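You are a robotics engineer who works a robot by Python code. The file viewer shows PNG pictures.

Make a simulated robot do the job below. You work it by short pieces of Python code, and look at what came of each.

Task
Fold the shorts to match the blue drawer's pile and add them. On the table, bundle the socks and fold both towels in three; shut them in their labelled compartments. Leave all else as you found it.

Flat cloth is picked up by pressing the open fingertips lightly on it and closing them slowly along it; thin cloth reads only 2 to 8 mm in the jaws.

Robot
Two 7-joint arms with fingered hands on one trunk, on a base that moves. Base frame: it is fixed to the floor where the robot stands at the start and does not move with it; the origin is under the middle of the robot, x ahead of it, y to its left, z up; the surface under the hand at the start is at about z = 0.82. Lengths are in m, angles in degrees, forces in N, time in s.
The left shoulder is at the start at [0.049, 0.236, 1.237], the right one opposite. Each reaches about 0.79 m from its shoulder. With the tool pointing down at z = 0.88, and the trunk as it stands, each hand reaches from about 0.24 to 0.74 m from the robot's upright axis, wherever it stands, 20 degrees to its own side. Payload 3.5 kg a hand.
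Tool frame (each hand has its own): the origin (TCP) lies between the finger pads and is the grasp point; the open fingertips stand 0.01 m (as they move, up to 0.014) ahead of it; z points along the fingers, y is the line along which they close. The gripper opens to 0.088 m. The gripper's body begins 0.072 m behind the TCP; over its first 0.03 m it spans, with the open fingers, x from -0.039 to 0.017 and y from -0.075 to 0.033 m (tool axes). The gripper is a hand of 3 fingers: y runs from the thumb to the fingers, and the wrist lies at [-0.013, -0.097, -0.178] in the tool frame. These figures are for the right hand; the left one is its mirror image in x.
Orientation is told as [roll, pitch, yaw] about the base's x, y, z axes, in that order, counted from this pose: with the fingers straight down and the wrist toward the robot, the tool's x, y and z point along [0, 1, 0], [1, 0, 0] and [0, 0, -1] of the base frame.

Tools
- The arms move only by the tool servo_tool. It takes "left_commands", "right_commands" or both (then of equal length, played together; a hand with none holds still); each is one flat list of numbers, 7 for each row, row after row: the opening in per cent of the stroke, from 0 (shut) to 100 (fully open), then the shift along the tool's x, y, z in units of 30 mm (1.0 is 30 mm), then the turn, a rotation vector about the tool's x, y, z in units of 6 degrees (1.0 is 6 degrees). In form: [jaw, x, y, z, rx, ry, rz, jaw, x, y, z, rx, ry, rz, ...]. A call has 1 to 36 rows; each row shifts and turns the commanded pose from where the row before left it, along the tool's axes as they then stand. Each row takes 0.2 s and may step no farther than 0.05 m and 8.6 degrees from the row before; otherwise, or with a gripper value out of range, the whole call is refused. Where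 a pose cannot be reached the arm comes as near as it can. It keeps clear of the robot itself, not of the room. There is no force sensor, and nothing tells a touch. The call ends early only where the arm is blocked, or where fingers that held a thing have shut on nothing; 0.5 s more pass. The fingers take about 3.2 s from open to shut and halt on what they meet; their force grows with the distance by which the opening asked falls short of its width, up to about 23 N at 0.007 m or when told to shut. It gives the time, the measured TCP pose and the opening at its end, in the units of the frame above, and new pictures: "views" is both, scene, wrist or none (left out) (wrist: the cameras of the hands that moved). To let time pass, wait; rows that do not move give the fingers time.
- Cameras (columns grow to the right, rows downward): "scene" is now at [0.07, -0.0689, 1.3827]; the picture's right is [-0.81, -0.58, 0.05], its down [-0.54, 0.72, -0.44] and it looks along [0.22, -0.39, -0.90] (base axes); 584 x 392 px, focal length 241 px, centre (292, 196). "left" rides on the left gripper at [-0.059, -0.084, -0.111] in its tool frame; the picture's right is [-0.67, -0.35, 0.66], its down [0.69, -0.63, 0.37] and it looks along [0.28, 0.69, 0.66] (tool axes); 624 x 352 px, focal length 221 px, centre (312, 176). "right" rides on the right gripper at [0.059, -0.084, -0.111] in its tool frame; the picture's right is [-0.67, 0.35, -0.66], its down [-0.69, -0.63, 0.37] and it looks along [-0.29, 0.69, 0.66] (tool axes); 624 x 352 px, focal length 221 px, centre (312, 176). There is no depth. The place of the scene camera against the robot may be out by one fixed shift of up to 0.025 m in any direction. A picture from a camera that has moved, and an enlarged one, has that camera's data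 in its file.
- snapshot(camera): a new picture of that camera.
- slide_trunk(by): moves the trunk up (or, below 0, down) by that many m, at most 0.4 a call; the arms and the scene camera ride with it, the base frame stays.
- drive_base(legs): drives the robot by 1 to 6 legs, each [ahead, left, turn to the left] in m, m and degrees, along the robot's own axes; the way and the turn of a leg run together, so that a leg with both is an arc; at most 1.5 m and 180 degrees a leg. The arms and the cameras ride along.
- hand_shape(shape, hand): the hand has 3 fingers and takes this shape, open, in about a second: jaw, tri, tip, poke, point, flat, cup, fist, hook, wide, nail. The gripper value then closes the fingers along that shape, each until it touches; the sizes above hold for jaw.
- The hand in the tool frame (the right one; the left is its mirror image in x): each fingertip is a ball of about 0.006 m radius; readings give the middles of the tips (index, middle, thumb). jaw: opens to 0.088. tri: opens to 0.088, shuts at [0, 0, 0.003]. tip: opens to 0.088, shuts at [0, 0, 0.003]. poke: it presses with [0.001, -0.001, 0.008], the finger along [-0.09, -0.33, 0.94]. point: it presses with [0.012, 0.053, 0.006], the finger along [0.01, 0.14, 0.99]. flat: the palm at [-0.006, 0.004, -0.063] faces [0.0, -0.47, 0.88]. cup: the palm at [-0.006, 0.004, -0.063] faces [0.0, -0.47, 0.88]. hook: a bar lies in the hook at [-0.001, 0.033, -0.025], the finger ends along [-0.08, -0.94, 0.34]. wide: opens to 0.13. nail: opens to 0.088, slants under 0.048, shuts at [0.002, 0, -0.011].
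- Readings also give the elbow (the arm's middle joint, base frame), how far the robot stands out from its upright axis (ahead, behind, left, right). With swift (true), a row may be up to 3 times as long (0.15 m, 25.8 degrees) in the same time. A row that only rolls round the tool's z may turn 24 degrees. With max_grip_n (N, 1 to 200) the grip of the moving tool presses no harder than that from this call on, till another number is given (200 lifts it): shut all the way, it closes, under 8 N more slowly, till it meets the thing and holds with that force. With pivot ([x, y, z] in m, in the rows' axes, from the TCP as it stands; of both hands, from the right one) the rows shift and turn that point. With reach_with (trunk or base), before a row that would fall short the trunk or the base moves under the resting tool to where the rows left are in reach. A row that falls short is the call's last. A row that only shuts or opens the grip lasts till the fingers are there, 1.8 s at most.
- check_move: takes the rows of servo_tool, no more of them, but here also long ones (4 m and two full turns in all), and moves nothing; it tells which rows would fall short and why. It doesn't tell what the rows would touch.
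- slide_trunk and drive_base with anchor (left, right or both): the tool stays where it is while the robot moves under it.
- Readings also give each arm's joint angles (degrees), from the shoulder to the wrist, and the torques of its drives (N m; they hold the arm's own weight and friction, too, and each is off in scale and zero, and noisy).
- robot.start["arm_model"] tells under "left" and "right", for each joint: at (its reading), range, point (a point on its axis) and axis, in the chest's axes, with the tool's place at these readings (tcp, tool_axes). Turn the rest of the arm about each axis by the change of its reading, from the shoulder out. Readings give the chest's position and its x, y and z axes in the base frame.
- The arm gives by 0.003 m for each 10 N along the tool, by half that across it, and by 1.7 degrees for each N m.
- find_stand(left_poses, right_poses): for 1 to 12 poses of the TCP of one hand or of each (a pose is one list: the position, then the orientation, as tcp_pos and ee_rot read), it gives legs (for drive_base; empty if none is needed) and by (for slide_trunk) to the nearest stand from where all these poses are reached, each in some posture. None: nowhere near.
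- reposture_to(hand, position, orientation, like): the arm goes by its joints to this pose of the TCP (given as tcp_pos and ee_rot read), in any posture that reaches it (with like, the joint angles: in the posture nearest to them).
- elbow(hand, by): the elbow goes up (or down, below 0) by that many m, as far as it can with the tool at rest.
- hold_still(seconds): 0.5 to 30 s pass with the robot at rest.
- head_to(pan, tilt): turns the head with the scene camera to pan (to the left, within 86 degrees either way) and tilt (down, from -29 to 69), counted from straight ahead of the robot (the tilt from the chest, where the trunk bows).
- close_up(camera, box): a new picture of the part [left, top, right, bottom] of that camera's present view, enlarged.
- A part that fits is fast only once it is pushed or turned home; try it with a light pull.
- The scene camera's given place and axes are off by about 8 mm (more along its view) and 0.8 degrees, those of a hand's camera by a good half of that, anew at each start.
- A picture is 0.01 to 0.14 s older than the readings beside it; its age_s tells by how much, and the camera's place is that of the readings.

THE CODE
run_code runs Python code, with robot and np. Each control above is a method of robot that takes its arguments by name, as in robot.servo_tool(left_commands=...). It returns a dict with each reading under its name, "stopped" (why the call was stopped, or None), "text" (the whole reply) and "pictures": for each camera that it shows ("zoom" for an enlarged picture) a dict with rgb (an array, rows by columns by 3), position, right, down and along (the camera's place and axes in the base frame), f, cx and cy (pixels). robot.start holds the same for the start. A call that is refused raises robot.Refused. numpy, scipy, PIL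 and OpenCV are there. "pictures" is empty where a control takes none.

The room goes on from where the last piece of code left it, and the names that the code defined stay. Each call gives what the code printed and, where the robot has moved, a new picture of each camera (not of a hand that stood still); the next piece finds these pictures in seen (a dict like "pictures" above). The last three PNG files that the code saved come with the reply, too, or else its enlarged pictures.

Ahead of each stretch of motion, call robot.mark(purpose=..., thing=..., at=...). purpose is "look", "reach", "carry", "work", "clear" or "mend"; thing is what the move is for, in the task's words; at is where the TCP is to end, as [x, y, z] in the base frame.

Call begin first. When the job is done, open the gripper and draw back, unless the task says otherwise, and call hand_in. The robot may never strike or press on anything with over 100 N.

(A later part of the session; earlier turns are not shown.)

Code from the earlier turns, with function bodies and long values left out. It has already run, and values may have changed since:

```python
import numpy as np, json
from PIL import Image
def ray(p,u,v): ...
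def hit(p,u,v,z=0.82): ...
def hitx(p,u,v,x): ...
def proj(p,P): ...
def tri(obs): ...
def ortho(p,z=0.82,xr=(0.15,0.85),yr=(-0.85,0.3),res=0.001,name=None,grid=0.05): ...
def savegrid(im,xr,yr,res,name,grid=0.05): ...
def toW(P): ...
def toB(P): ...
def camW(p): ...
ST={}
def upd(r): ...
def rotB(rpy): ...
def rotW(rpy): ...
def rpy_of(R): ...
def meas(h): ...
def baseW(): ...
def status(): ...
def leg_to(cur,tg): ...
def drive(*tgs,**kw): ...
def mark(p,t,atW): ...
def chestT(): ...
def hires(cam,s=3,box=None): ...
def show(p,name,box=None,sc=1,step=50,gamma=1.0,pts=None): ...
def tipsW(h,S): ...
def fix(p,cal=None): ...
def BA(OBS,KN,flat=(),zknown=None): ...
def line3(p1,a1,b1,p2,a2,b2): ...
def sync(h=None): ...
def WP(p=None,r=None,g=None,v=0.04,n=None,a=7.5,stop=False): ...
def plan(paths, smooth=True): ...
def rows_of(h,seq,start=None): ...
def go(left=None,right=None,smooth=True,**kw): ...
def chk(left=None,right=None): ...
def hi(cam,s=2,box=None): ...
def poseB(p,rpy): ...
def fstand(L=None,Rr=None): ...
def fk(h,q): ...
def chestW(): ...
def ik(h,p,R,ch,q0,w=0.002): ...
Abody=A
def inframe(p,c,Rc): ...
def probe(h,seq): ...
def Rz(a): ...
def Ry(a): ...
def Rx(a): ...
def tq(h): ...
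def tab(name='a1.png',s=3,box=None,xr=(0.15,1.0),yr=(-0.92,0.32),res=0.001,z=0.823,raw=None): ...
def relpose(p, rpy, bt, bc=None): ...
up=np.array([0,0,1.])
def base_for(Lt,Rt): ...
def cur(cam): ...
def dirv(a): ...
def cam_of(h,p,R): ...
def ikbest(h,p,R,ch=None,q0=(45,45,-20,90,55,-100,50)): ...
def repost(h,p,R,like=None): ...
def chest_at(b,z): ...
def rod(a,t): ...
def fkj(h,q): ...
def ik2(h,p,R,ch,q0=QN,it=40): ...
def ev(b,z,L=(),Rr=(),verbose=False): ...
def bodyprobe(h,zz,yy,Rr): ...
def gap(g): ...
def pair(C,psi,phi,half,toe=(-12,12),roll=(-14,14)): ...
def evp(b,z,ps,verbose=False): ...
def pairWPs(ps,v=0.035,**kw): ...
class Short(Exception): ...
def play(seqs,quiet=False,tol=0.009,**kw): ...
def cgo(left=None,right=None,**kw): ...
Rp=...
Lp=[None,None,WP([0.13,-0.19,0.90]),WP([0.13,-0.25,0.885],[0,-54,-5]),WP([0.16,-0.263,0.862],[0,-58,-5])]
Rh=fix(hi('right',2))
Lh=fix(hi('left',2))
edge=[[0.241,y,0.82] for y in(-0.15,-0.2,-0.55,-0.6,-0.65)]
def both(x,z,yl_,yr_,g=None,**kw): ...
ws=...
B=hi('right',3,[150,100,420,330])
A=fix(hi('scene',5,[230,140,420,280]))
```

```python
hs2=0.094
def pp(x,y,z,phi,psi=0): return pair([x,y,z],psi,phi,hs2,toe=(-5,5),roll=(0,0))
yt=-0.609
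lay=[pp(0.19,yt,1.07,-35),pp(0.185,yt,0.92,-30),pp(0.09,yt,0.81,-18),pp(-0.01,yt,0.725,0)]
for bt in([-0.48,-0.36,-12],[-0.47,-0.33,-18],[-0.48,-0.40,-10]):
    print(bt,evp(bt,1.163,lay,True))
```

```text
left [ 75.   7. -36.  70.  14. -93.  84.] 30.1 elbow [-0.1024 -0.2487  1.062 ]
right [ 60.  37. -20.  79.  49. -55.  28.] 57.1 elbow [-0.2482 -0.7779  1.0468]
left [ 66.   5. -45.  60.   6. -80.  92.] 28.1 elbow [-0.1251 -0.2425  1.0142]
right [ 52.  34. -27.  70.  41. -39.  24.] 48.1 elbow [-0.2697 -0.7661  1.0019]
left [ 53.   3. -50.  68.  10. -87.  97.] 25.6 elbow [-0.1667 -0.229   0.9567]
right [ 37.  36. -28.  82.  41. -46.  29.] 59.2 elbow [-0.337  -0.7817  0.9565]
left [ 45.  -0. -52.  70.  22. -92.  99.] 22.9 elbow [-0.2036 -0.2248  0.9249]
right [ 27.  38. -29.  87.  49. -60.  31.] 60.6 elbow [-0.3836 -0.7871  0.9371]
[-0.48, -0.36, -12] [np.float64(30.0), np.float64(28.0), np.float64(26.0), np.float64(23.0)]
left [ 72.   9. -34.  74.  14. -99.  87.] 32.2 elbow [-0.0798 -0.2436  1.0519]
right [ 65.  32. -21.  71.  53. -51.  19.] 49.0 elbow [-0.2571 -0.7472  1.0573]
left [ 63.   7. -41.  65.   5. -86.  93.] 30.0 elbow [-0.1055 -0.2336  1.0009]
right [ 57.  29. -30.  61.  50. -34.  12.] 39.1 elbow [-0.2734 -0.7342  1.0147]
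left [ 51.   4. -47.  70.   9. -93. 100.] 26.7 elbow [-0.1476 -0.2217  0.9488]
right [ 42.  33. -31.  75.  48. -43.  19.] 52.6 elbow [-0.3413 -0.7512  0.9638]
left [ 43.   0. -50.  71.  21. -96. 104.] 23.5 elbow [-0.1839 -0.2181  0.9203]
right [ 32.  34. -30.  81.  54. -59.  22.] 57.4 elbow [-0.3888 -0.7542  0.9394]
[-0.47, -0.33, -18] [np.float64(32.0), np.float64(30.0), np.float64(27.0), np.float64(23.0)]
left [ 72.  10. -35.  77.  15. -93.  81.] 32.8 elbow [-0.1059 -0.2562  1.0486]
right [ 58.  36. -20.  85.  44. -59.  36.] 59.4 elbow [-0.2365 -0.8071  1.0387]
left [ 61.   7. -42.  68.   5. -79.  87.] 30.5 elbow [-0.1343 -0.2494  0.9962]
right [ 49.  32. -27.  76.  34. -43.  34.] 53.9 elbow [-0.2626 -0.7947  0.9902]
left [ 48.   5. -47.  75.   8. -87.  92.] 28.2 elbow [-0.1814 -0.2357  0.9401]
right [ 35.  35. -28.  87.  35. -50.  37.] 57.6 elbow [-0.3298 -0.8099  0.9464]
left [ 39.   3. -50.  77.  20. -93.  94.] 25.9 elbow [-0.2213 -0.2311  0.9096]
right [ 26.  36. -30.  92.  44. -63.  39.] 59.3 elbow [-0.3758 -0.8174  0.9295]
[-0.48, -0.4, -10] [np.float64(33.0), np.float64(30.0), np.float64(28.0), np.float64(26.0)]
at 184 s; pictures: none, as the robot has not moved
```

```python
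Ab=fix(Abody); print('door',hit(Ab,880,545,0),hit(Ab,886,575,0),hit(Ab,903,680,0),'wall',hit(Ab,908,540,0.08))
bt=[-0.465,-0.295,-22]
print(evp(bt,1.163,lay,True))
# hanging pose, expressed for the present stand so that it ends over the pile after the drive
tgt=pp(0.19,yt,1.085,-35)
hang=[relpose(p,R,bt) for p,R in tgt]; print([h[0] for h in hang],[rpy_of(h[1]) for h in hang])
```

```text
door [-0.1892 -0.8716  0.    ] [-0.2583 -0.8749  0.    ] [-0.4831 -0.8762  0.    ] wall [-0.1764 -0.8908  0.08  ]
left [  73.    9.  -34.   72.   13. -102.   89.] 32.0 elbow [-0.0693 -0.2385  1.0557]
right [ 69.  29. -20.  62.  60. -48.   7.] 39.6 elbow [-0.262  -0.7092  1.0692]
left [ 64.   7. -41.  62.   5. -88.  97.] 29.8 elbow [-0.093  -0.2278  1.0059]
right [ 62.  24. -26.  50.  62. -33.  -8.] 27.9 elbow [-0.2717 -0.6897  1.0256]
left [ 53.   3. -47.  67.  10. -95. 104.] 25.9 elbow [-0.1332 -0.2173  0.9553]
right [ 46.  30. -30.  66.  56. -41.   5.] 44.1 elbow [-0.3419 -0.7134  0.9712]
left [ 45.  -1. -50.  67.  22. -97. 108.] 22.3 elbow [-0.1678 -0.2146  0.9282]
right [ 36.  32. -29.  73.  59. -57.  12.] 50.9 elbow [-0.3896 -0.7167  0.9439]
[np.float64(32.0), np.float64(28.0), np.float64(26.0), np.float64(22.0)]
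[array([ 0.2641, -0.2268,  1.085 ]), array([ 0.3355, -0.4007,  1.085 ])] [array([  3.4923, -34.8475,  16.2037]), array([ -3.4923, -34.8475,  28.3963])]
at 184 s; pictures: none, as the robot has not moved
```

```python
sync()
mark('carry','shorts',[0.19,-0.70,1.085])
l1=pp(0.27,-0.355,0.93,-50); l2=pp(0.30,-0.34,1.03,-40,8)
r=cgo(left=[WP(*l1[0],v=0.022),WP(*l2[0],v=0.028),WP(*hang[0],v=0.025)],right=[WP(*l1[1],v=0.022),WP(*l2[1],v=0.028),WP(*hang[1],v=0.025)])
A=fix(hi('scene',3,[200,60,440,280]));show(A,'a1.png')
r=drive(bt); status(); sync()
A=fix(hi('scene',3,[150,60,470,392]));show(A,'a2.png')
```

```text
left n 11 at [ 0.2635 -0.2261  1.0854] [  3.5 -35.   16.5] err [-0.6  0.7  0.4] grip 0.0 elbow [-0.0914 -0.097   1.036 ] q [69.5, 1.9, -21.4, 74.9, 2.0, -100.4, 78.6]
right n 11 at [ 0.3348 -0.4004  1.0859] [ -3.4 -35.   28.1] err [-0.7  0.3  0.9] grip 0.0038 elbow [-0.0784 -0.6267  1.146 ] q [81.0, 44.7, -55.6, 65.4, 66.9, -31.8, 26.7]
t 189.9 stopped None baseW [ -0.4641  -0.2937 -22.2   ] chestW [-0.4525 -0.3006  1.1623] trunk [-0.239, 0.216] out [0.78, 0.26, 0.31, 0.43]
left [ 0.1885 -0.5141  1.0851] [  3.3 -34.9  -5.7] grip 0.0 elbow [-0.0909 -0.2597  1.036 ] q [69.6, 1.9, -21.3, 74.8, 2.1, -100.4, 78.5]
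right [ 0.188  -0.7019  1.0856] [ -3.4 -35.    5.8] grip 0.0021 elbow [-0.2794 -0.7551  1.146 ] q [80.9, 44.7, -55.6, 65.5, 66.8, -31.9, 26.8]
at 191 s; pictures: scene, right, left, a1.png, a2.png
```

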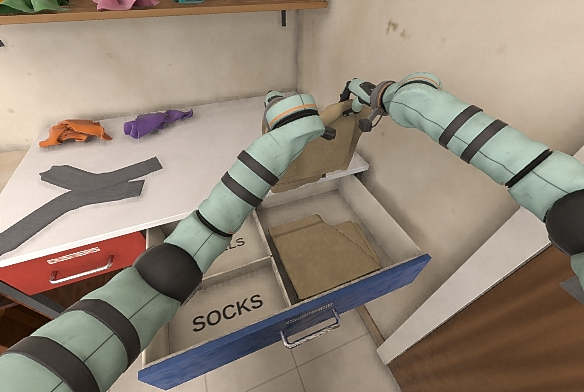

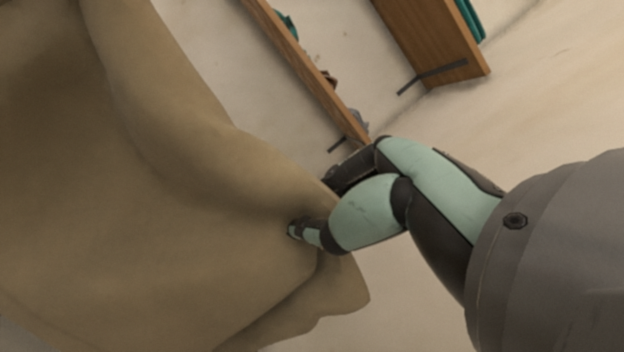

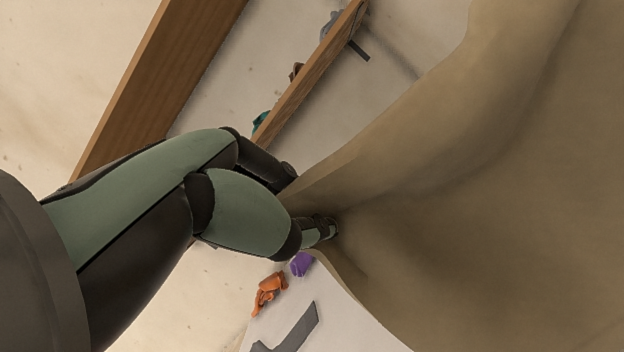

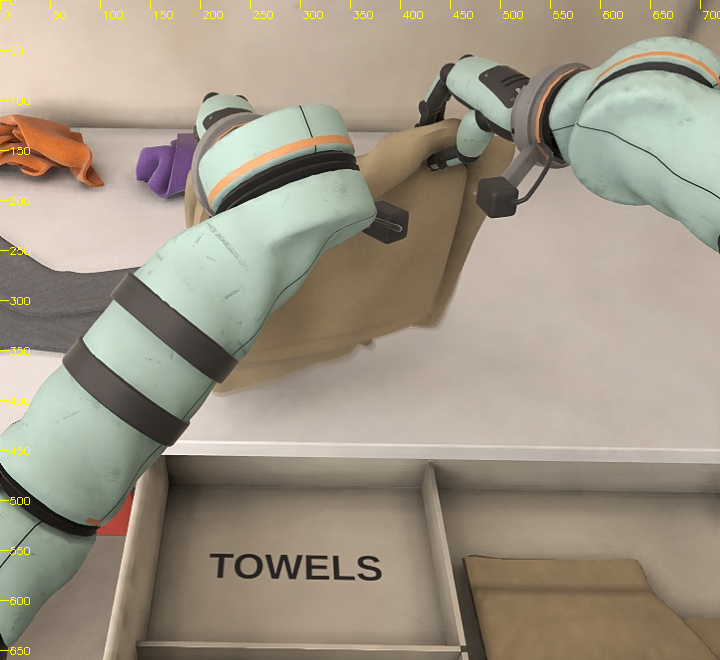

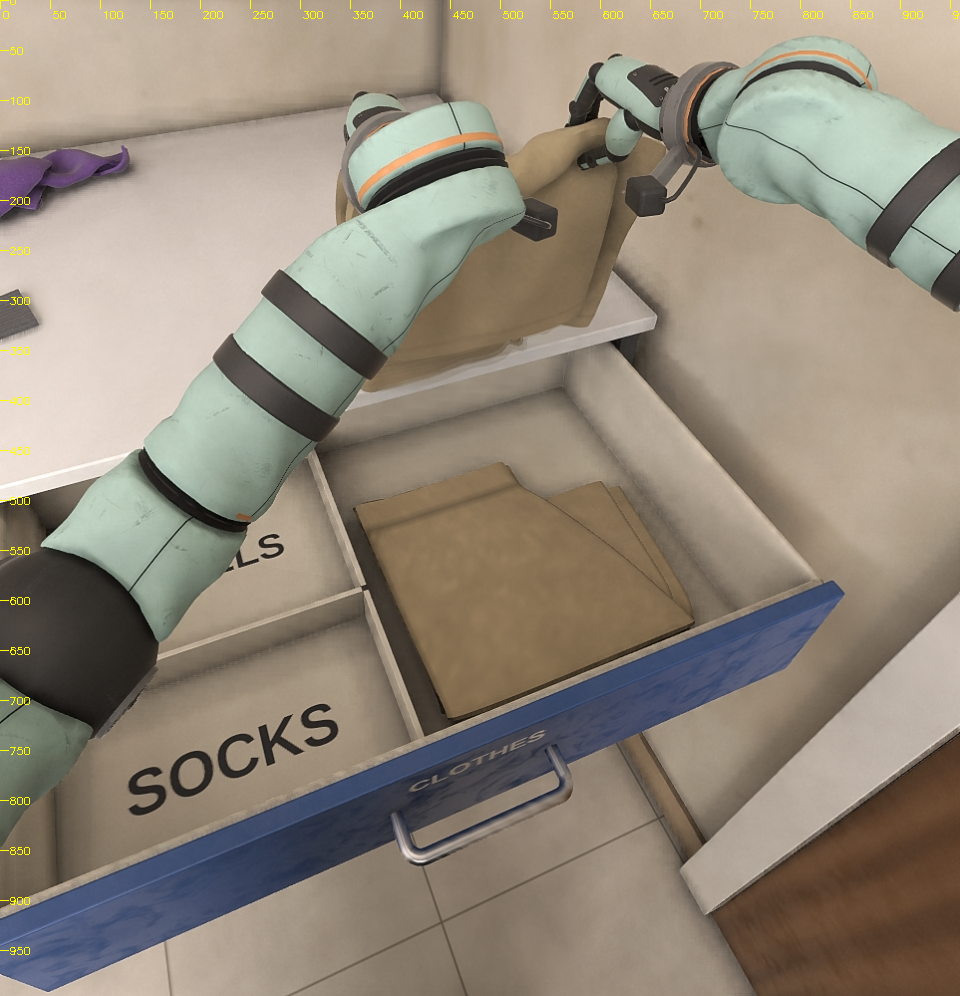

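```python
for n,(u,v) in dict(bl=(372,390),waistR=(520,345),hemR=(590,325)).items(): print(n,[hitx(A,u,v,x) for x in(0.18,0.21,0.24)])
l=[pp(0.165,yt-0.012,1.06,-30),pp(0.165,yt-0.02,0.96,-28)]
r=cgo(**pairWPs(l,v=0.025))
A=fix(hi('scene',4,[230,120,430,320]));show(A,'a2.png')
```

```text
bl [array([ 0.18  , -0.5049,  0.881 ]), array([ 0.21  , -0.5137,  0.8512]), array([ 0.24  , -0.5225,  0.8215])]
waistR [array([ 0.18  , -0.6609,  0.8893]), array([ 0.21  , -0.6794,  0.8601]), array([ 0.24  , -0.698 ,  0.8309])]
hemR [array([ 0.18  , -0.7408,  0.8917]), array([ 0.21  , -0.7644,  0.8627]), array([ 0.24  , -0.788 ,  0.8337])]
left n 7 at [ 0.1649 -0.5348  0.9591] [  2.6 -27.9  -5.5] err [-0.1  0.2 -0.9] grip 0.0 elbow [-0.1131 -0.2545  1.    ] q [62.4, -0.3, -29.5, 67.4, 1.2, -95.0, 88.3]
right n 7 at [ 0.1661 -0.7238  0.9599] [ -2.8 -28.2   5.7] err [ 1.1 -0.8 -0.1] grip 0.0015 elbow [-0.2927 -0.7557  1.098 ] q [72.0, 43.0, -58.9, 61.7, 69.4, -25.5, 17.7]
at 195 s; pictures: scene, right, left, a2.png
```

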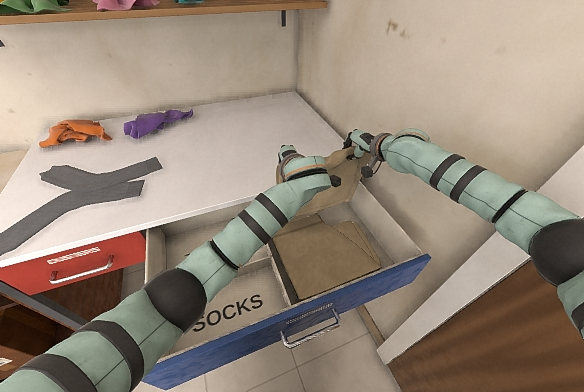

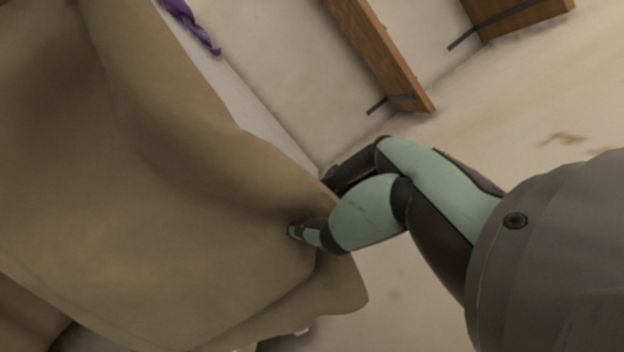

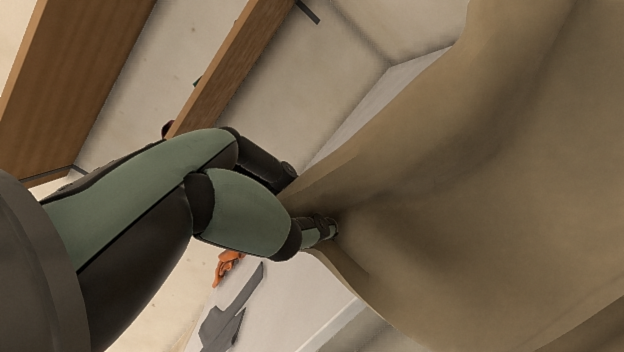

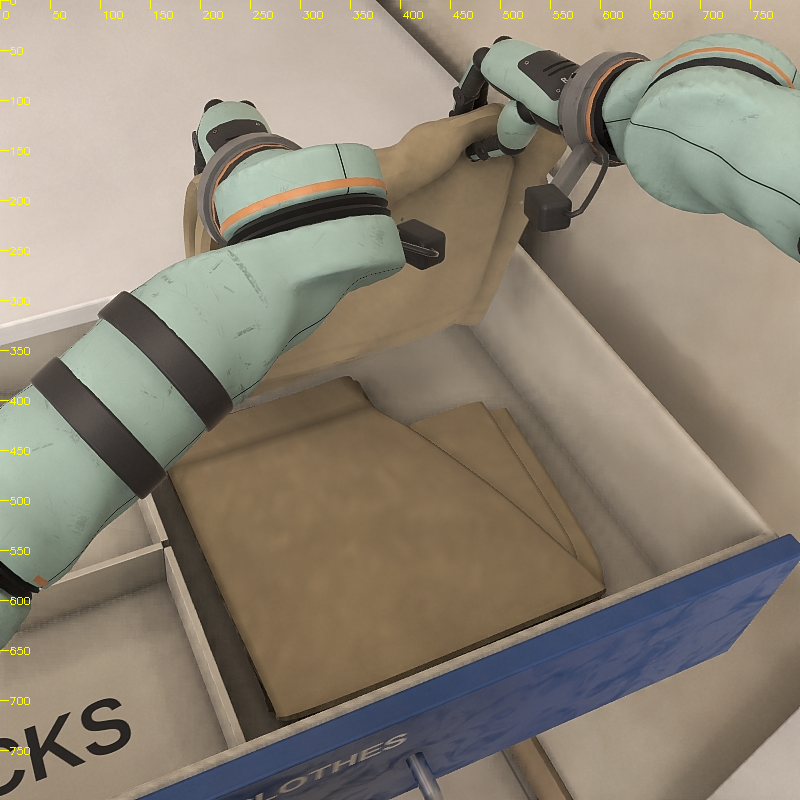

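```python
y2=yt-0.010
mark('carry','shorts',[-0.008,y2-hs2,0.728])
l=[pp(0.183,y2,0.925,-28),pp(0.14,y2,0.877,-25),pp(0.07,y2,0.808,-16),pp(0.016,y2,0.752,-5)]
r=cgo(**pairWPs(l,v=0.02))
A=fix(hi('scene',4,[230,150,430,350]));show(A,'a2.png')
```

```text
left n 16 at [ 0.0159 -0.5255  0.7523] [ 0.4 -4.9 -4.8] err [-0.1 -0.5  0.3] grip 0.0 elbow [-0.1644 -0.223   0.933 ] q [46.3, -1.6, -46.9, 68.3, 17.3, -98.9, 106.2]
right n 16 at [ 0.0171 -0.7135  0.7519] [-0.4 -4.9  4.8] err [ 1.1 -0.5 -0.1] grip 0.0011 elbow [-0.3616 -0.7727  1.024 ] q [52.7, 46.5, -62.0, 73.9, 62.7, -35.7, 27.4]
at 201 s; pictures: scene, right, left, a2.png
```

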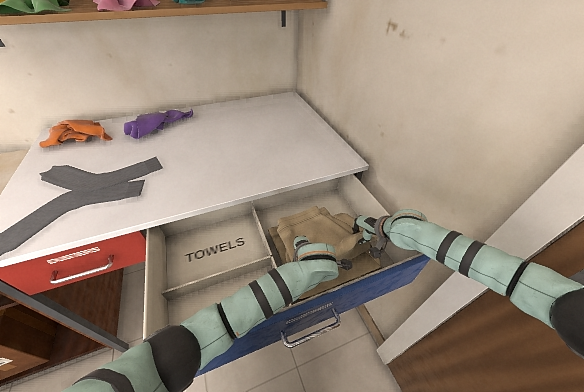

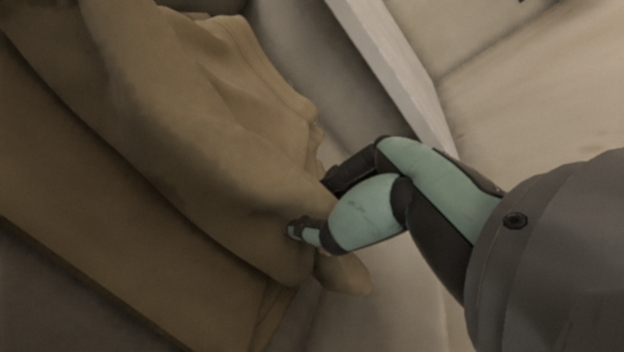

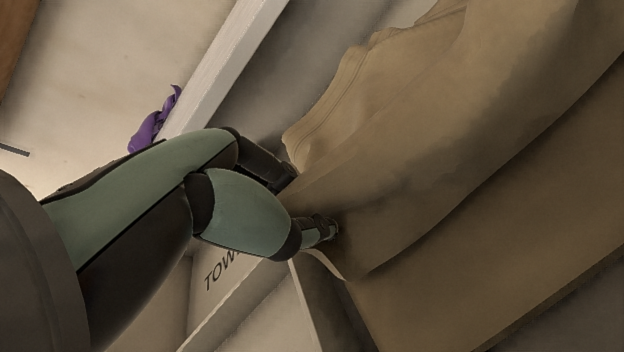

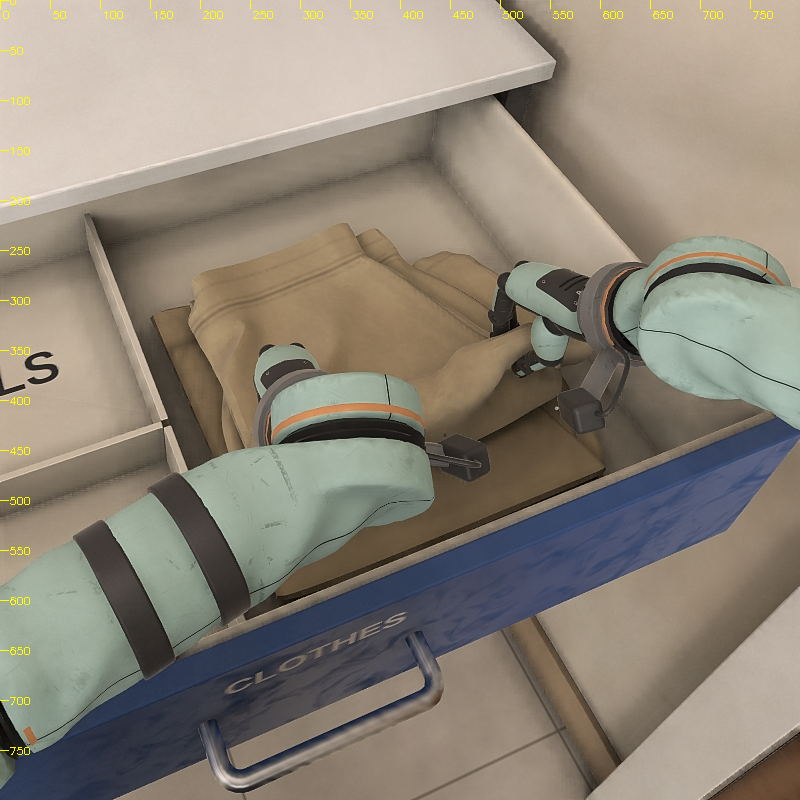

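```python
r=upd(robot.elbow(hand='right',by=-0.06)); print(toW(ST['right_elbow'])); sync()
pe=pp(-0.02,yt+0.002,0.727,-3)
r=cgo(**pairWPs([pe],v=0.012))
mark('clear','shorts',[0.06,-0.66,0.90])
(pl_,Rl_),(pr_,Rr_)=pe
r=cgo(left=[WP(pl_+[-0.004,0,0.002],g=42,n=7,stop=True),WP(pl_+[-0.012,0,0.06],v=0.018),WP([0.03,-0.44,0.87],[0,-10,-10]),WP([0.06,-0.30,0.90],[0,-15,-15])],
     right=[WP(pr_+[-0.004,0,0.002],g=42,n=7),WP(pr_+[-0.012,0,0.06],v=0.018),WP([0.05,-0.69,0.87],[0,-10,0]),WP([0.11,-0.68,0.92],[0,-15,-5])])
T=tab(s=5,box=[240,170,440,320],raw='a2.png',xr=(-0.17,0.4),yr=(-0.9,-0.3),res=0.0007,z=0.69)
```

```text
[-0.3797 -0.7414  0.971 ]
left n 4 at [-0.0196 -0.5131  0.7267] [ 0.3 -3.  -5.3] err [ 0.4 -0.1 -0.3] grip 0.0 elbow [-0.1851 -0.208   0.914 ] q [40.2, -1.6, -48.9, 72.2, 15.4, -99.7, 107.4]
right n 4 at [-0.0201 -0.7016  0.7267] [-0.2 -3.   5.2] err [-0.1 -0.6 -0.3] grip 0.0011 elbow [-0.4083 -0.7431  0.958 ] q [35.9, 38.8, -38.3, 79.3, 57.2, -49.7, 18.7]
left n 19 at [ 0.061  -0.2992  0.8988] [  0.  -15.  -15.3] err [ 1.   0.8 -1.2] grip 0.0347 elbow [-0.1481  0.0025  0.931 ] q [26.2, 36.2, -27.3, 127.3, 36.7, -107.0, 85.8]
right n 19 at [ 0.1088 -0.6797  0.9193] [  0.1 -15.1  -4.7] err [-1.2  0.3 -0.7] grip 0.037 elbow [-0.3125 -0.729   1.015 ] q [55.7, 33.0, -32.5, 78.9, 51.4, -64.6, 40.5]
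at 210 s; pictures: scene, right, left, a1.png, a2.png
```

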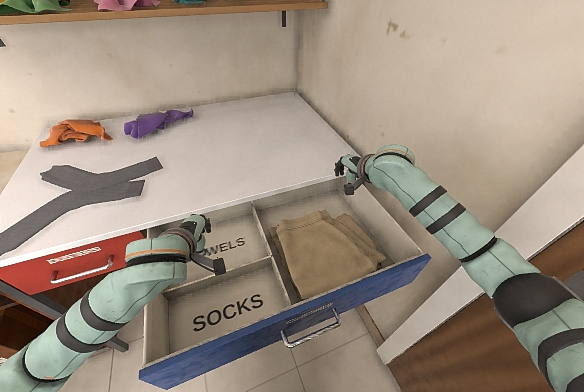

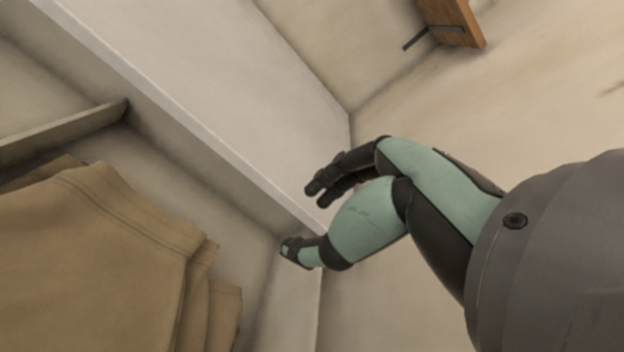

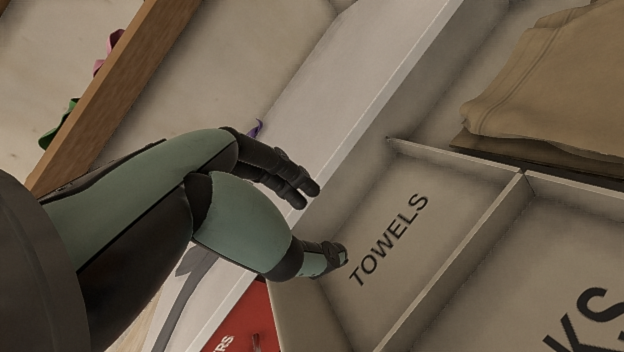

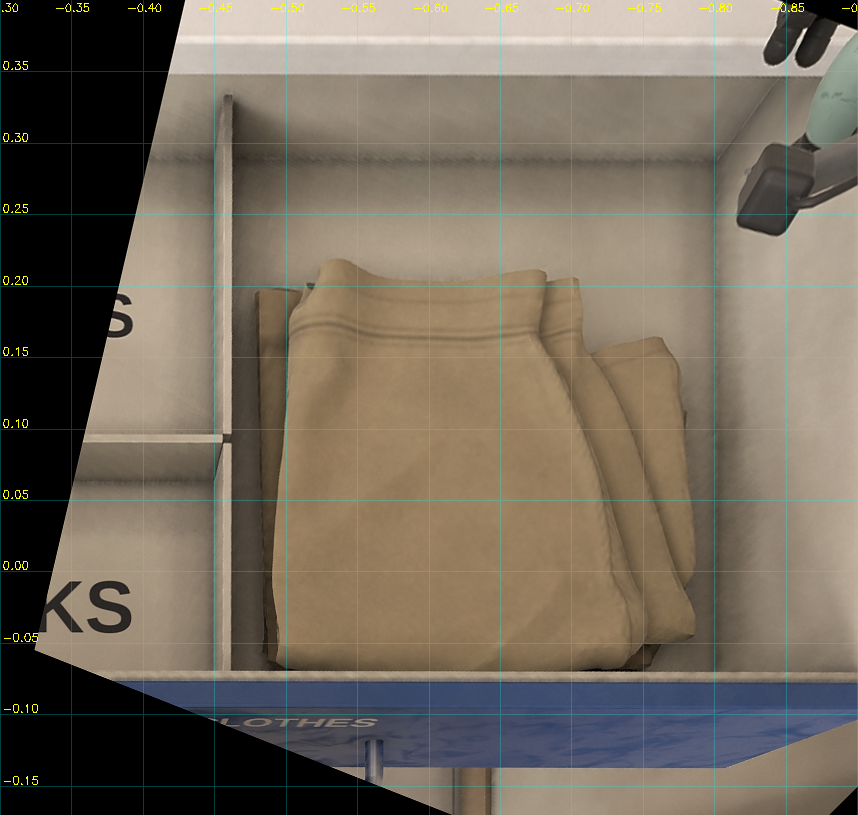

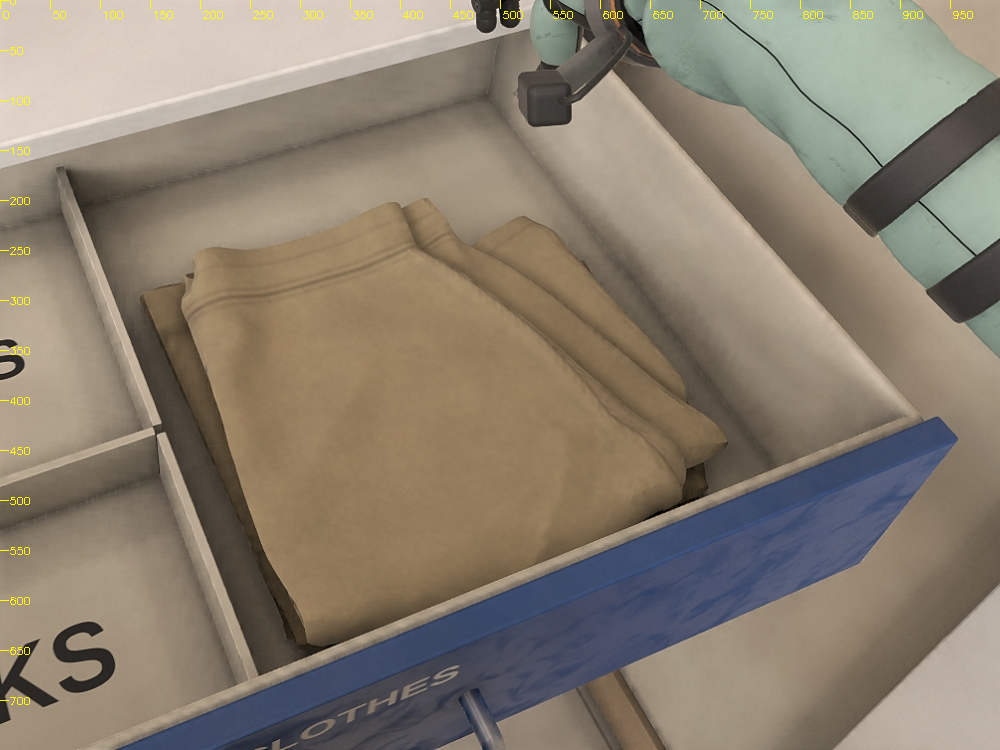

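```python
sync()
mark('work','blue drawer',[0.236,-0.24,0.74])
Lp=[WP([-0.08,-0.24,0.87],[0,-20,-15],15),WP([-0.17,-0.22,0.82],[0,-32,-12],0),WP([-0.168,-0.225,0.745],[0,-55,-8],v=0.03),WP([-0.125,-0.23,0.74],v=0.013),WP([0.19,-0.24,0.74],[0,-57,-5],v=0.035),WP([0.237,-0.24,0.74],v=0.012,stop=True)]
Rp=[WP([0.10,-0.64,0.93],[0,-15,-12],55),WP([0.08,-0.60,0.94],[0,-15,-20]),None,None,None,None]
print(ev(baseW(),1.163,[(w['p'],w['r'] or [0,-55,-8]) for w in Lp],[],True))
r=cgo(left=Lp,right=Rp,tol=0.015); tq('left')
```

```text
left [ -6.  32. -34. 143.   4. -97.  79.] -50.3 elbow [-0.3154  0.0637  0.8968]
left [-12.  43. -66. 140. -40. -97. 113.] 13.9 elbow [-0.3339  0.116   0.9341]
left [  -4.   34.  -76.  105.  -57. -114.  149.] 23.3 elbow [-0.3181  0.067   0.8985]
left [   0.   35.  -73.  103.  -54. -109.  148.] 24.5 elbow [-0.2935  0.0624  0.898 ]
left [ 31.  34. -58.  67. -48. -75. 150.] 22.0 elbow [-0.1435 -0.0195  0.9245]
left [ 37.  34. -59.  56. -52. -64. 153.] 18.6 elbow [-0.12   -0.0377  0.9385]
-50.341332703774754
29 rows: left hand would fall short: row 3, 4, 5, 6, 7, 27, 28, 29 (row 3: joint 4 at its end (1 is at the shoulder); short by 0.007 m and 0.0 degrees; another posture of the arm reaches the last pose; with reach_with the robot looks for a place from which the rows are in reach)
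left fingertips at the last pose, as now bent (base frame): [[0.178, -0.305, 0.759], [0.183, -0.292, 0.76], [0.154, -0.291, 0.718]]
right fingertips at the last pose, as now bent (base frame): [[-0.06, -0.61, 0.943], [-0.069, -0.622, 0.943], [-0.102, -0.586, 0.931]]
Traceback (most recent call last):
  File "code71", line 7, in <module>
    r=cgo(left=Lp,right=Rp,tol=0.015); tq('left')
  File "code57", line 24, in cgo
    print(N,'rows:',r['text'][:700]); raise Short()
                                      ^^^^^^^^^^^^^
Short
at 210 s; pictures: scene
```

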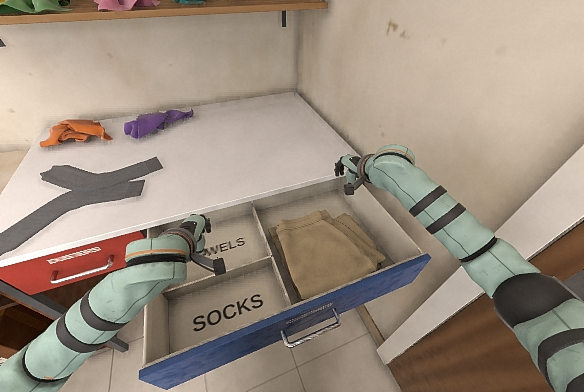

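```python
mark('reach','blue drawer',[-0.14,-0.37,0.74])
r=drive([-0.42,-0.14,0]); sync()
Rp=[WP([-0.05,-0.37,0.875],[0,-18,5],15),WP([-0.16,-0.375,0.83],[0,-25,0],0),WP([-0.165,-0.375,0.745],[0,-46,0],v=0.03),WP([-0.125,-0.375,0.74],[0,-48,0],v=0.013),WP([0.19,-0.375,0.74],[0,-50,0],v=0.035),WP([0.237,-0.375,0.74],v=0.012,stop=True)]
mark('work','blue drawer',[0.236,-0.375,0.74])
r=cgo(right=Rp,tol=0.015); tq('right')
A=fix(hi('scene',5,[200,180,500,260]));show(A,'a2.png')
```

```text
32 rows: right hand would fall short: row 9, 10, 11, 12, 31, 32 (row 9: joint 4 at its end (1 is at the shoulder); short by 0.011 m and 0.0 degrees; another posture of the arm reaches the last pose; with reach_with the robot looks for a place from which the rows are in reach)
right fingertips at the last pose, as now bent (base frame): [[0.147, -0.425, 0.756], [0.143, -0.44, 0.756], [0.114, -0.422, 0.719]]
Traceback (most recent call last):
  File "code72", line 6, in <module>
    r=cgo(right=Rp,tol=0.015); tq('right')
  File "code57", line 24, in cgo
    print(N,'rows:',r['text'][:700]); raise Short()
                                      ^^^^^^^^^^^^^
Short
at 212 s; pictures: scene, right, left
```

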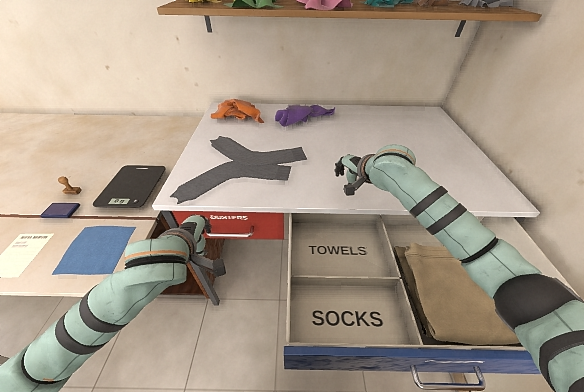

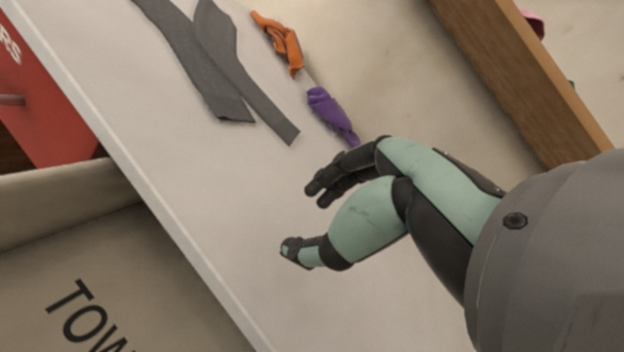

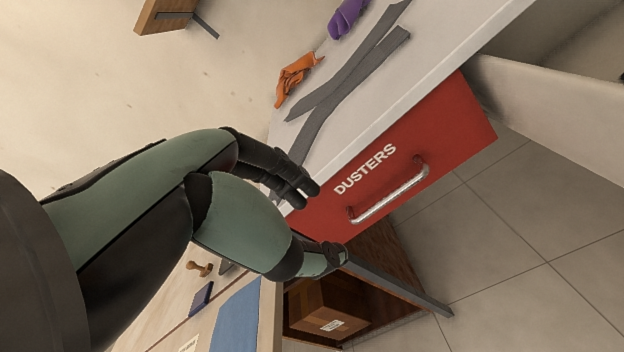

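```python
def ok(left=None,right=None):
    paths={h:p for h,p in(('left',left),('right',right)) if p}
    s=plan(paths); N=len(list(s.values())[0]); idx=np.unique(np.linspace(0,N-1,min(N,36)).round().astype(int))
    t=robot.check_move(**{h+'_commands':rows_of(h,[s[h][i] for i in idx]) for h in s})['text']
    return ('fall short' not in t),t[:200]
done=False
for yy,t1,t2 in((-0.39,-40,-46),(-0.42,-40,-44),(-0.42,-48,-42),(-0.45,-45,-42),(-0.45,-40,-38)):
    Rp=[WP([-0.04,yy,0.86],[0,t1+8,3],15),WP([-0.145,yy,0.822],[0,t1,0],0),WP([-0.155,yy,0.765],[0,-46,0],v=0.025),WP([-0.125,yy,0.758],[0,-46,0],v=0.012),WP([0.19,yy,0.758],[0,t2,0],v=0.035),WP([0.236,yy,0.758],v=0.012,stop=True)]
    o,t=ok(right=Rp); print(yy,t1,t2,o,t)
    if o: break
```

```text
-0.39 -40 -46 True every row is in reach
right fingertips at the last pose, as now bent (base frame): [[0.143, -0.44, 0.773], [0.139, -0.454, 0.773], [0.108, -0.436, 0.738]]
at 212 s; pictures: scene
```

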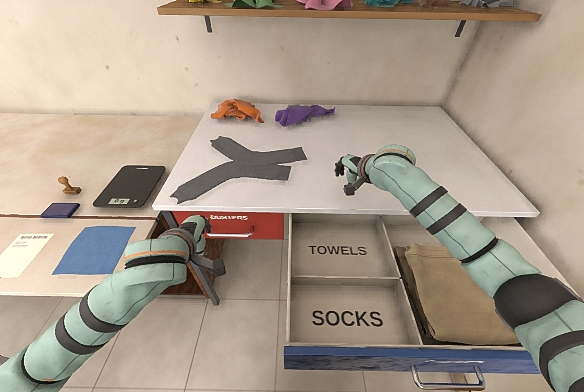

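```python
yy=-0.39
Rp=[WP([-0.04,yy,0.865],[0,-32,3],15),WP([-0.15,yy,0.826],[0,-41,0],0),WP([-0.157,yy,0.765],[0,-46,0],v=0.025),WP([-0.125,yy,0.755],[0,-47,0],v=0.012),WP([0.19,yy,0.755],[0,-47,0],v=0.035),WP([0.232,yy,0.755],v=0.012,stop=True)]
r=cgo(right=Rp,tol=0.015); tq('right')
A=fix(hi('scene',5,[200,180,560,260]));show(A,'a2.png',sc=0.8)
```

```text
right n 31 at [ 0.2286 -0.3916  0.7552] [  0.3 -47.2  -0.5] err [-3.4 -1.6  0.2] grip 0.0 elbow [-0.234  -0.4623  0.898 ] q [27.0, 20.1, -19.6, 63.0, -84.8, -19.6, 123.5]
right tips [[0.0059, -0.0016, 0.0022], [-0.009, -0.0023, 0.0], [-0.0001, -0.007, 0.0017]] tq [13.94, 2.75, 3.62, 5.48, -0.11, -0.31, 0.08] tipsW z [np.float64(0.7526), np.float64(0.7535), np.float64(0.7489)]
at 219 s; pictures: scene, right, a2.png
```

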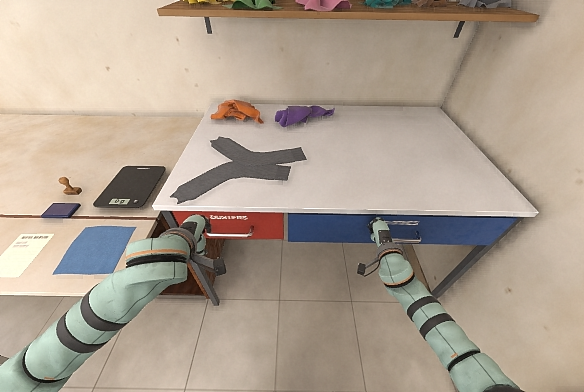

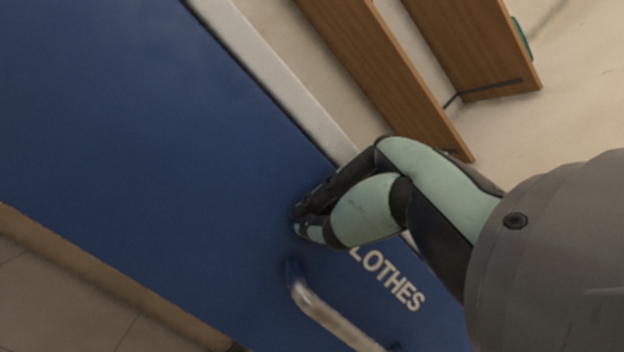

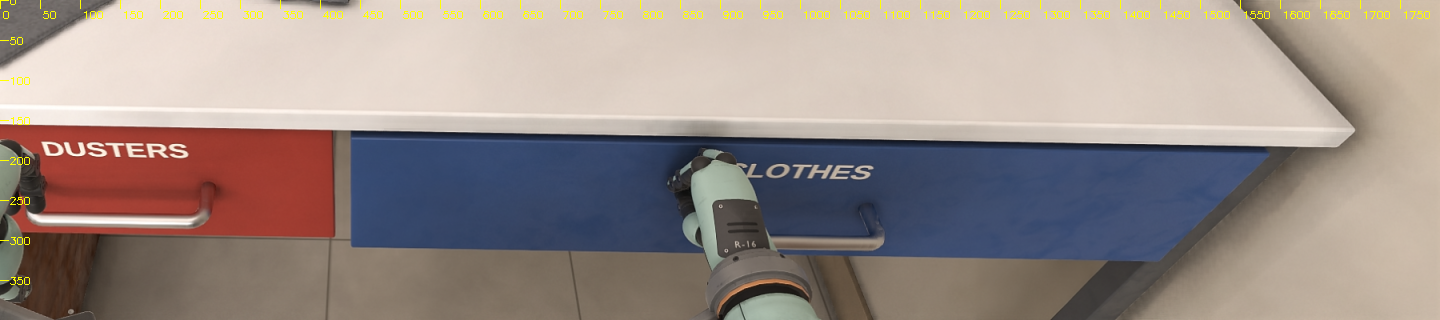

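```python
r=go(right=[WP([0.243,yy,0.755],v=0.006,stop=True)],tol=0.02); tq('right')
A=fix(hi('scene',5,[200,180,560,260]));show(A,'a2.png',sc=0.8)
print(hit(A,440,305,0.653),hit(A,417,296,0.653))
T=tab(s=5,box=[150,85,350,225],xr=(0.2,1.0),yr=(-0.4,0.32),res=0.0008,z=0.823,raw='a3.png')
```

```text
right n 2 at [ 0.2388 -0.3909  0.7554] [  0.5 -47.2  -0.6] err [-4.2 -0.9  0.4] grip 0.0 elbow [-0.2212 -0.4598  0.9039] q [29.5, 20.3, -20.9, 59.4, -87.2, -20.2, 128.0]
right tips [[0.0059, -0.0016, 0.0022], [-0.0088, -0.004, 0.0], [-0.0001, -0.007, 0.0017]] tq [15.41, 4.78, 4.06, 4.74, -0.13, -0.76, 0.01] tipsW z [np.float64(0.7528), np.float64(0.7524), np.float64(0.7491)]
[ 0.2383 -0.13    0.653 ] [ 0.2455 -0.1137  0.653 ]
at 220 s; pictures: scene, right, a2.png, a1.png, a3.png
```

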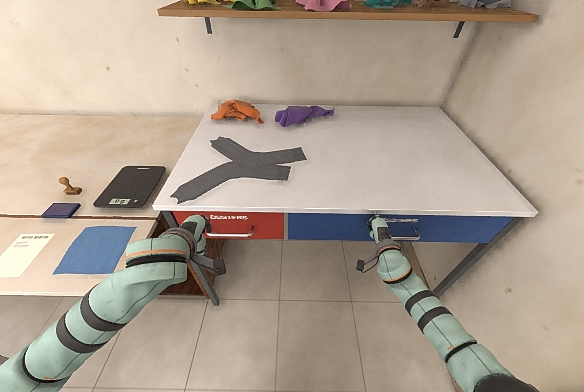

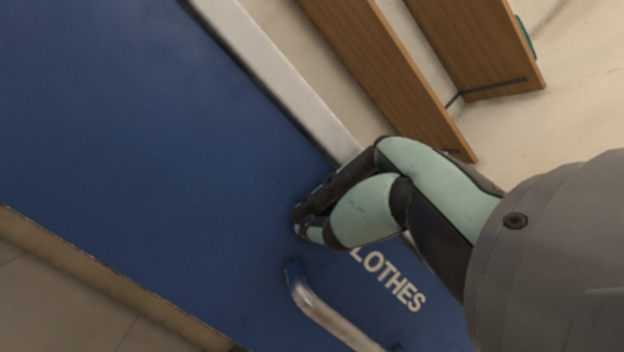

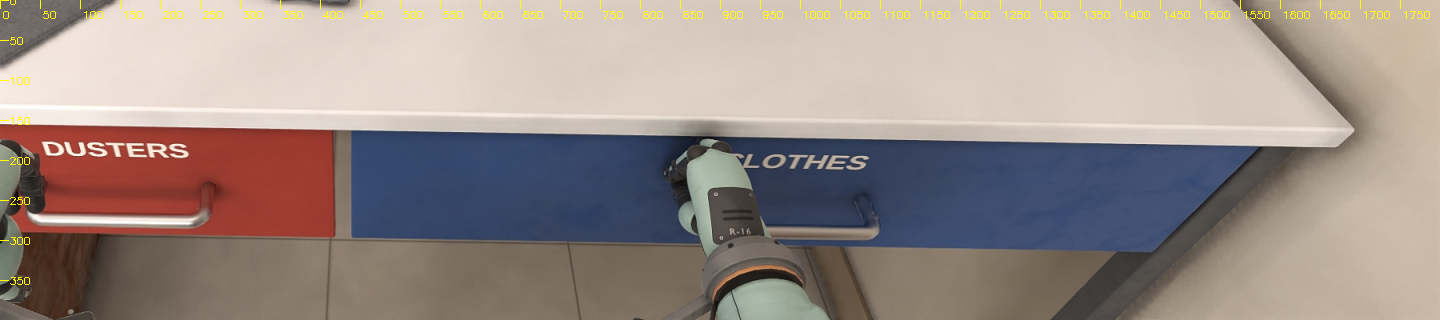

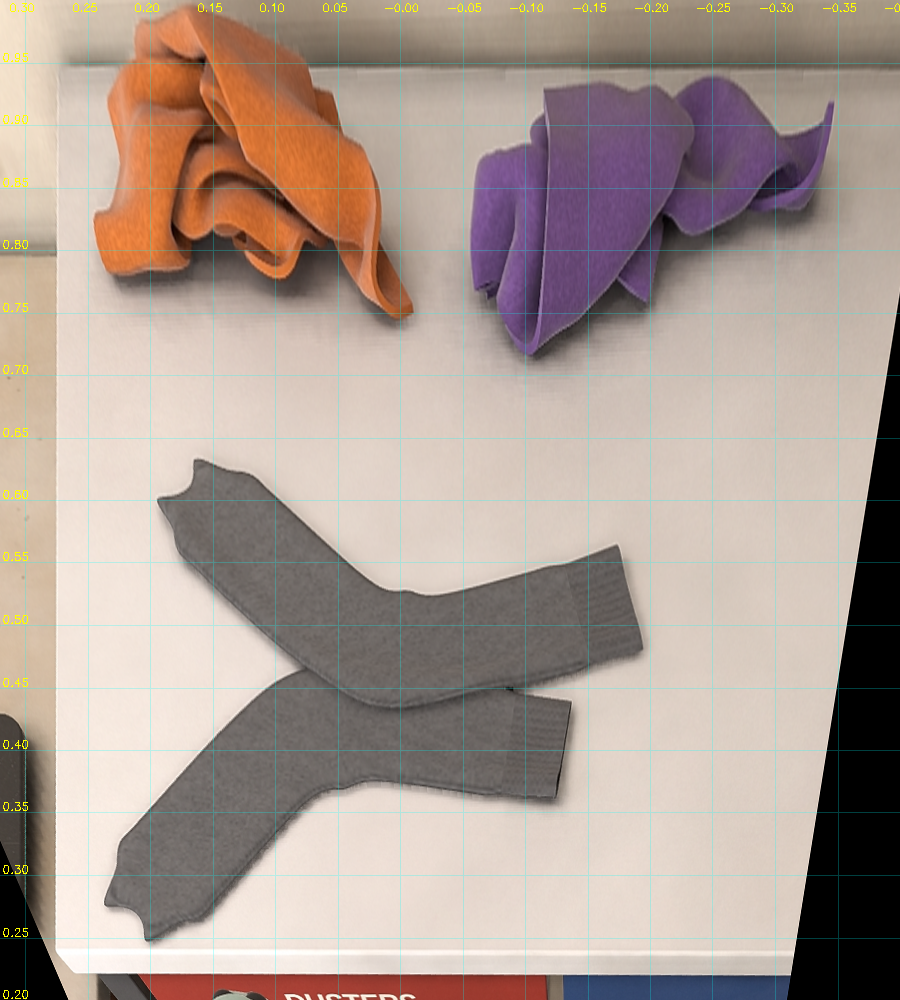

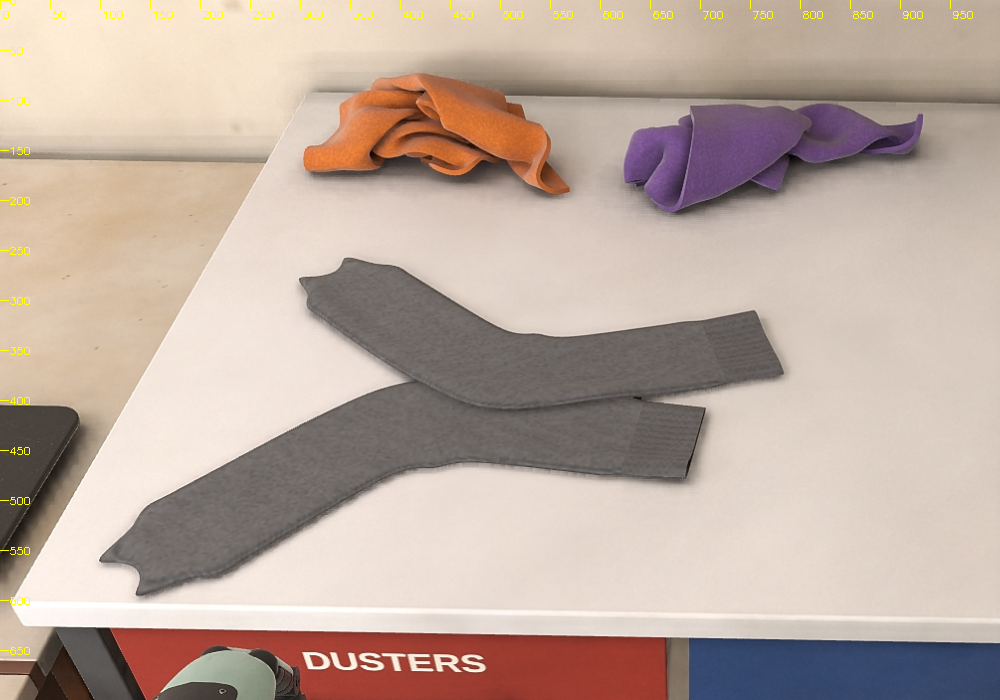

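```python
eR=np.array([0.557,-0.150,0.828]); eL=np.array([0.614,0.112,0.828]); yR0,yL0=14,-41
tR=np.array([0.3645,-0.099,0.84]); tL=np.array([0.271,0.150,0.84]); yR1,yL1=-6,40
Ls=[(eL-dirv(yL0)*0.005,[0,1,yL0]),(tL+dirv(47)*0.02,[0,-28,yL1])]; Rs=[(eR-dirv(yR0)*0.005,[0,1,yR0]),(tR+dirv(-6)*0.02,[0,-28,yR1])]
res=[]
for z in(1.10,1.163,1.22):
  for hd in(0,10,20,30):
    for x in(-0.06,-0.10,-0.14):
      for y in(-0.22,-0.16,-0.10,-0.04):
        res.append((round(ev([x,y,hd],z,Ls,Rs),1),z,hd,x,y))
res.sort(reverse=True); print([tuple(float(a) for a in q) for q in res[:14]])
m,z,hd,x,y=res[0]; ev([x,y,hd],z,Ls,Rs,True)
```

```text
[(22.8, 1.163, 0.0, -0.06, -0.04), (18.1, 1.163, 0.0, -0.06, -0.1), (17.1, 1.1, 10.0, -0.06, -0.04), (15.7, 1.1, 0.0, -0.1, -0.04), (15.3, 1.163, 0.0, -0.06, -0.16), (11.4, 1.1, 10.0, -0.06, -0.1), (-2.1, 1.1, 0.0, -0.06, -0.04), (-2.6, 1.163, 0.0, -0.06, -0.22), (-3.8, 1.1, 0.0, -0.1, -0.1), (-13.7, 1.1, 0.0, -0.1, -0.22), (-15.0, 1.1, 10.0, -0.06, -0.22), (-16.7, 1.163, 0.0, -0.1, -0.04), (-18.1, 1.1, 0.0, -0.14, -0.04), (-18.3, 1.1, 10.0, -0.06, -0.16)]
left [ 61.  20. -18.  45.  70. -72. -11.] 22.8 elbow [0.2659 0.2412 1.0173]
left [  -1.   16.  -44.  131.  -19. -121.  110.] 22.8 elbow [-0.0383  0.2673  0.8644]
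right [ 50.  23. -31.  77.  50. -81.  48.] 45.8 elbow [ 0.226  -0.3425  0.9705]
right [ 21.  17. -50. 118.  -7. -98.  93.] 36.4 elbow [ 0.0823 -0.3397  0.877 ]
at 220 s; pictures: none, as the robot has not moved
```

```python
bt=[-0.06,-0.05,0]; g0=50
oR=eR-dirv(yR0)*0.030+dirv(yR0)*gap(g0); oL=eL-dirv(yL0)*0.030+dirv(yL0)*gap(g0)   # thumbs 3 cm inside the edge
ql,Ql=relpose(oL+up*0.075,[0,1.5,yL0],bt); qr,Qr=relpose(oR+up*0.075,[0,1.5,yR0],bt); print(ql,qr)
sync(); mark('reach','socks',oR+up*0.075)
r=cgo(right=[WP([0.19,-0.385,0.78],v=0.025),WP([0.17,-0.33,0.87],[0,-20,8],35),WP(qr,Qr,g0)],left=[WP([0.11,0.04,0.91]),WP([0.17,0.035,0.91],[0,-8,-20]),WP(ql,Ql,g0)])
r=drive(bt); status(); sync()
r=upd(robot.head_to(pan=0,tilt=42))
T=tab(s=3,xr=(0.2,1.0),yr=(-0.4,0.32),res=0.0008,z=0.823,box=[60,40,520,392])
```

```text
[0.2535 0.0209 0.903 ] [ 0.1958 -0.2423  0.903 ]
left n 11 at [0.2557 0.0208 0.9011] [  0.1   1.4 -41.1] err [ 2.2 -0.1 -1.9] grip 0.0428 elbow [-0.0834  0.1772  1.06  ] q [66.7, 30.8, -32.1, 53.8, 85.1, -76.5, 0.6]
right n 11 at [ 0.2008 -0.2419  0.9013] [-0.3  1.7 14.4] err [ 5.   0.3 -1.7] grip 0.043 elbow [-0.098  -0.4661  1.031 ] q [61.2, 31.0, -40.3, 81.5, 64.0, -88.1, 59.0]
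t 226.7 stopped None baseW [-0.0614 -0.0449  0.2   ] chestW [-0.046  -0.0496  1.1626] trunk [-0.239, 0.215] out [0.73, 0.26, 0.39, 0.4]
left [0.6173 0.1128 0.9017] [  0.    1.7 -41.1] grip 0.0428 elbow [0.2794 0.2684 1.061 ] q [66.9, 30.7, -32.2, 53.5, 85.3, -76.9, 0.8]
right [ 0.5623 -0.15    0.9017] [-0.3  1.6 14.4] grip 0.043 elbow [ 0.2638 -0.3751  1.031 ] q [61.2, 31.1, -40.3, 81.6, 63.9, -88.2, 59.1]
at 228 s; pictures: scene, right, left, a1.png
```

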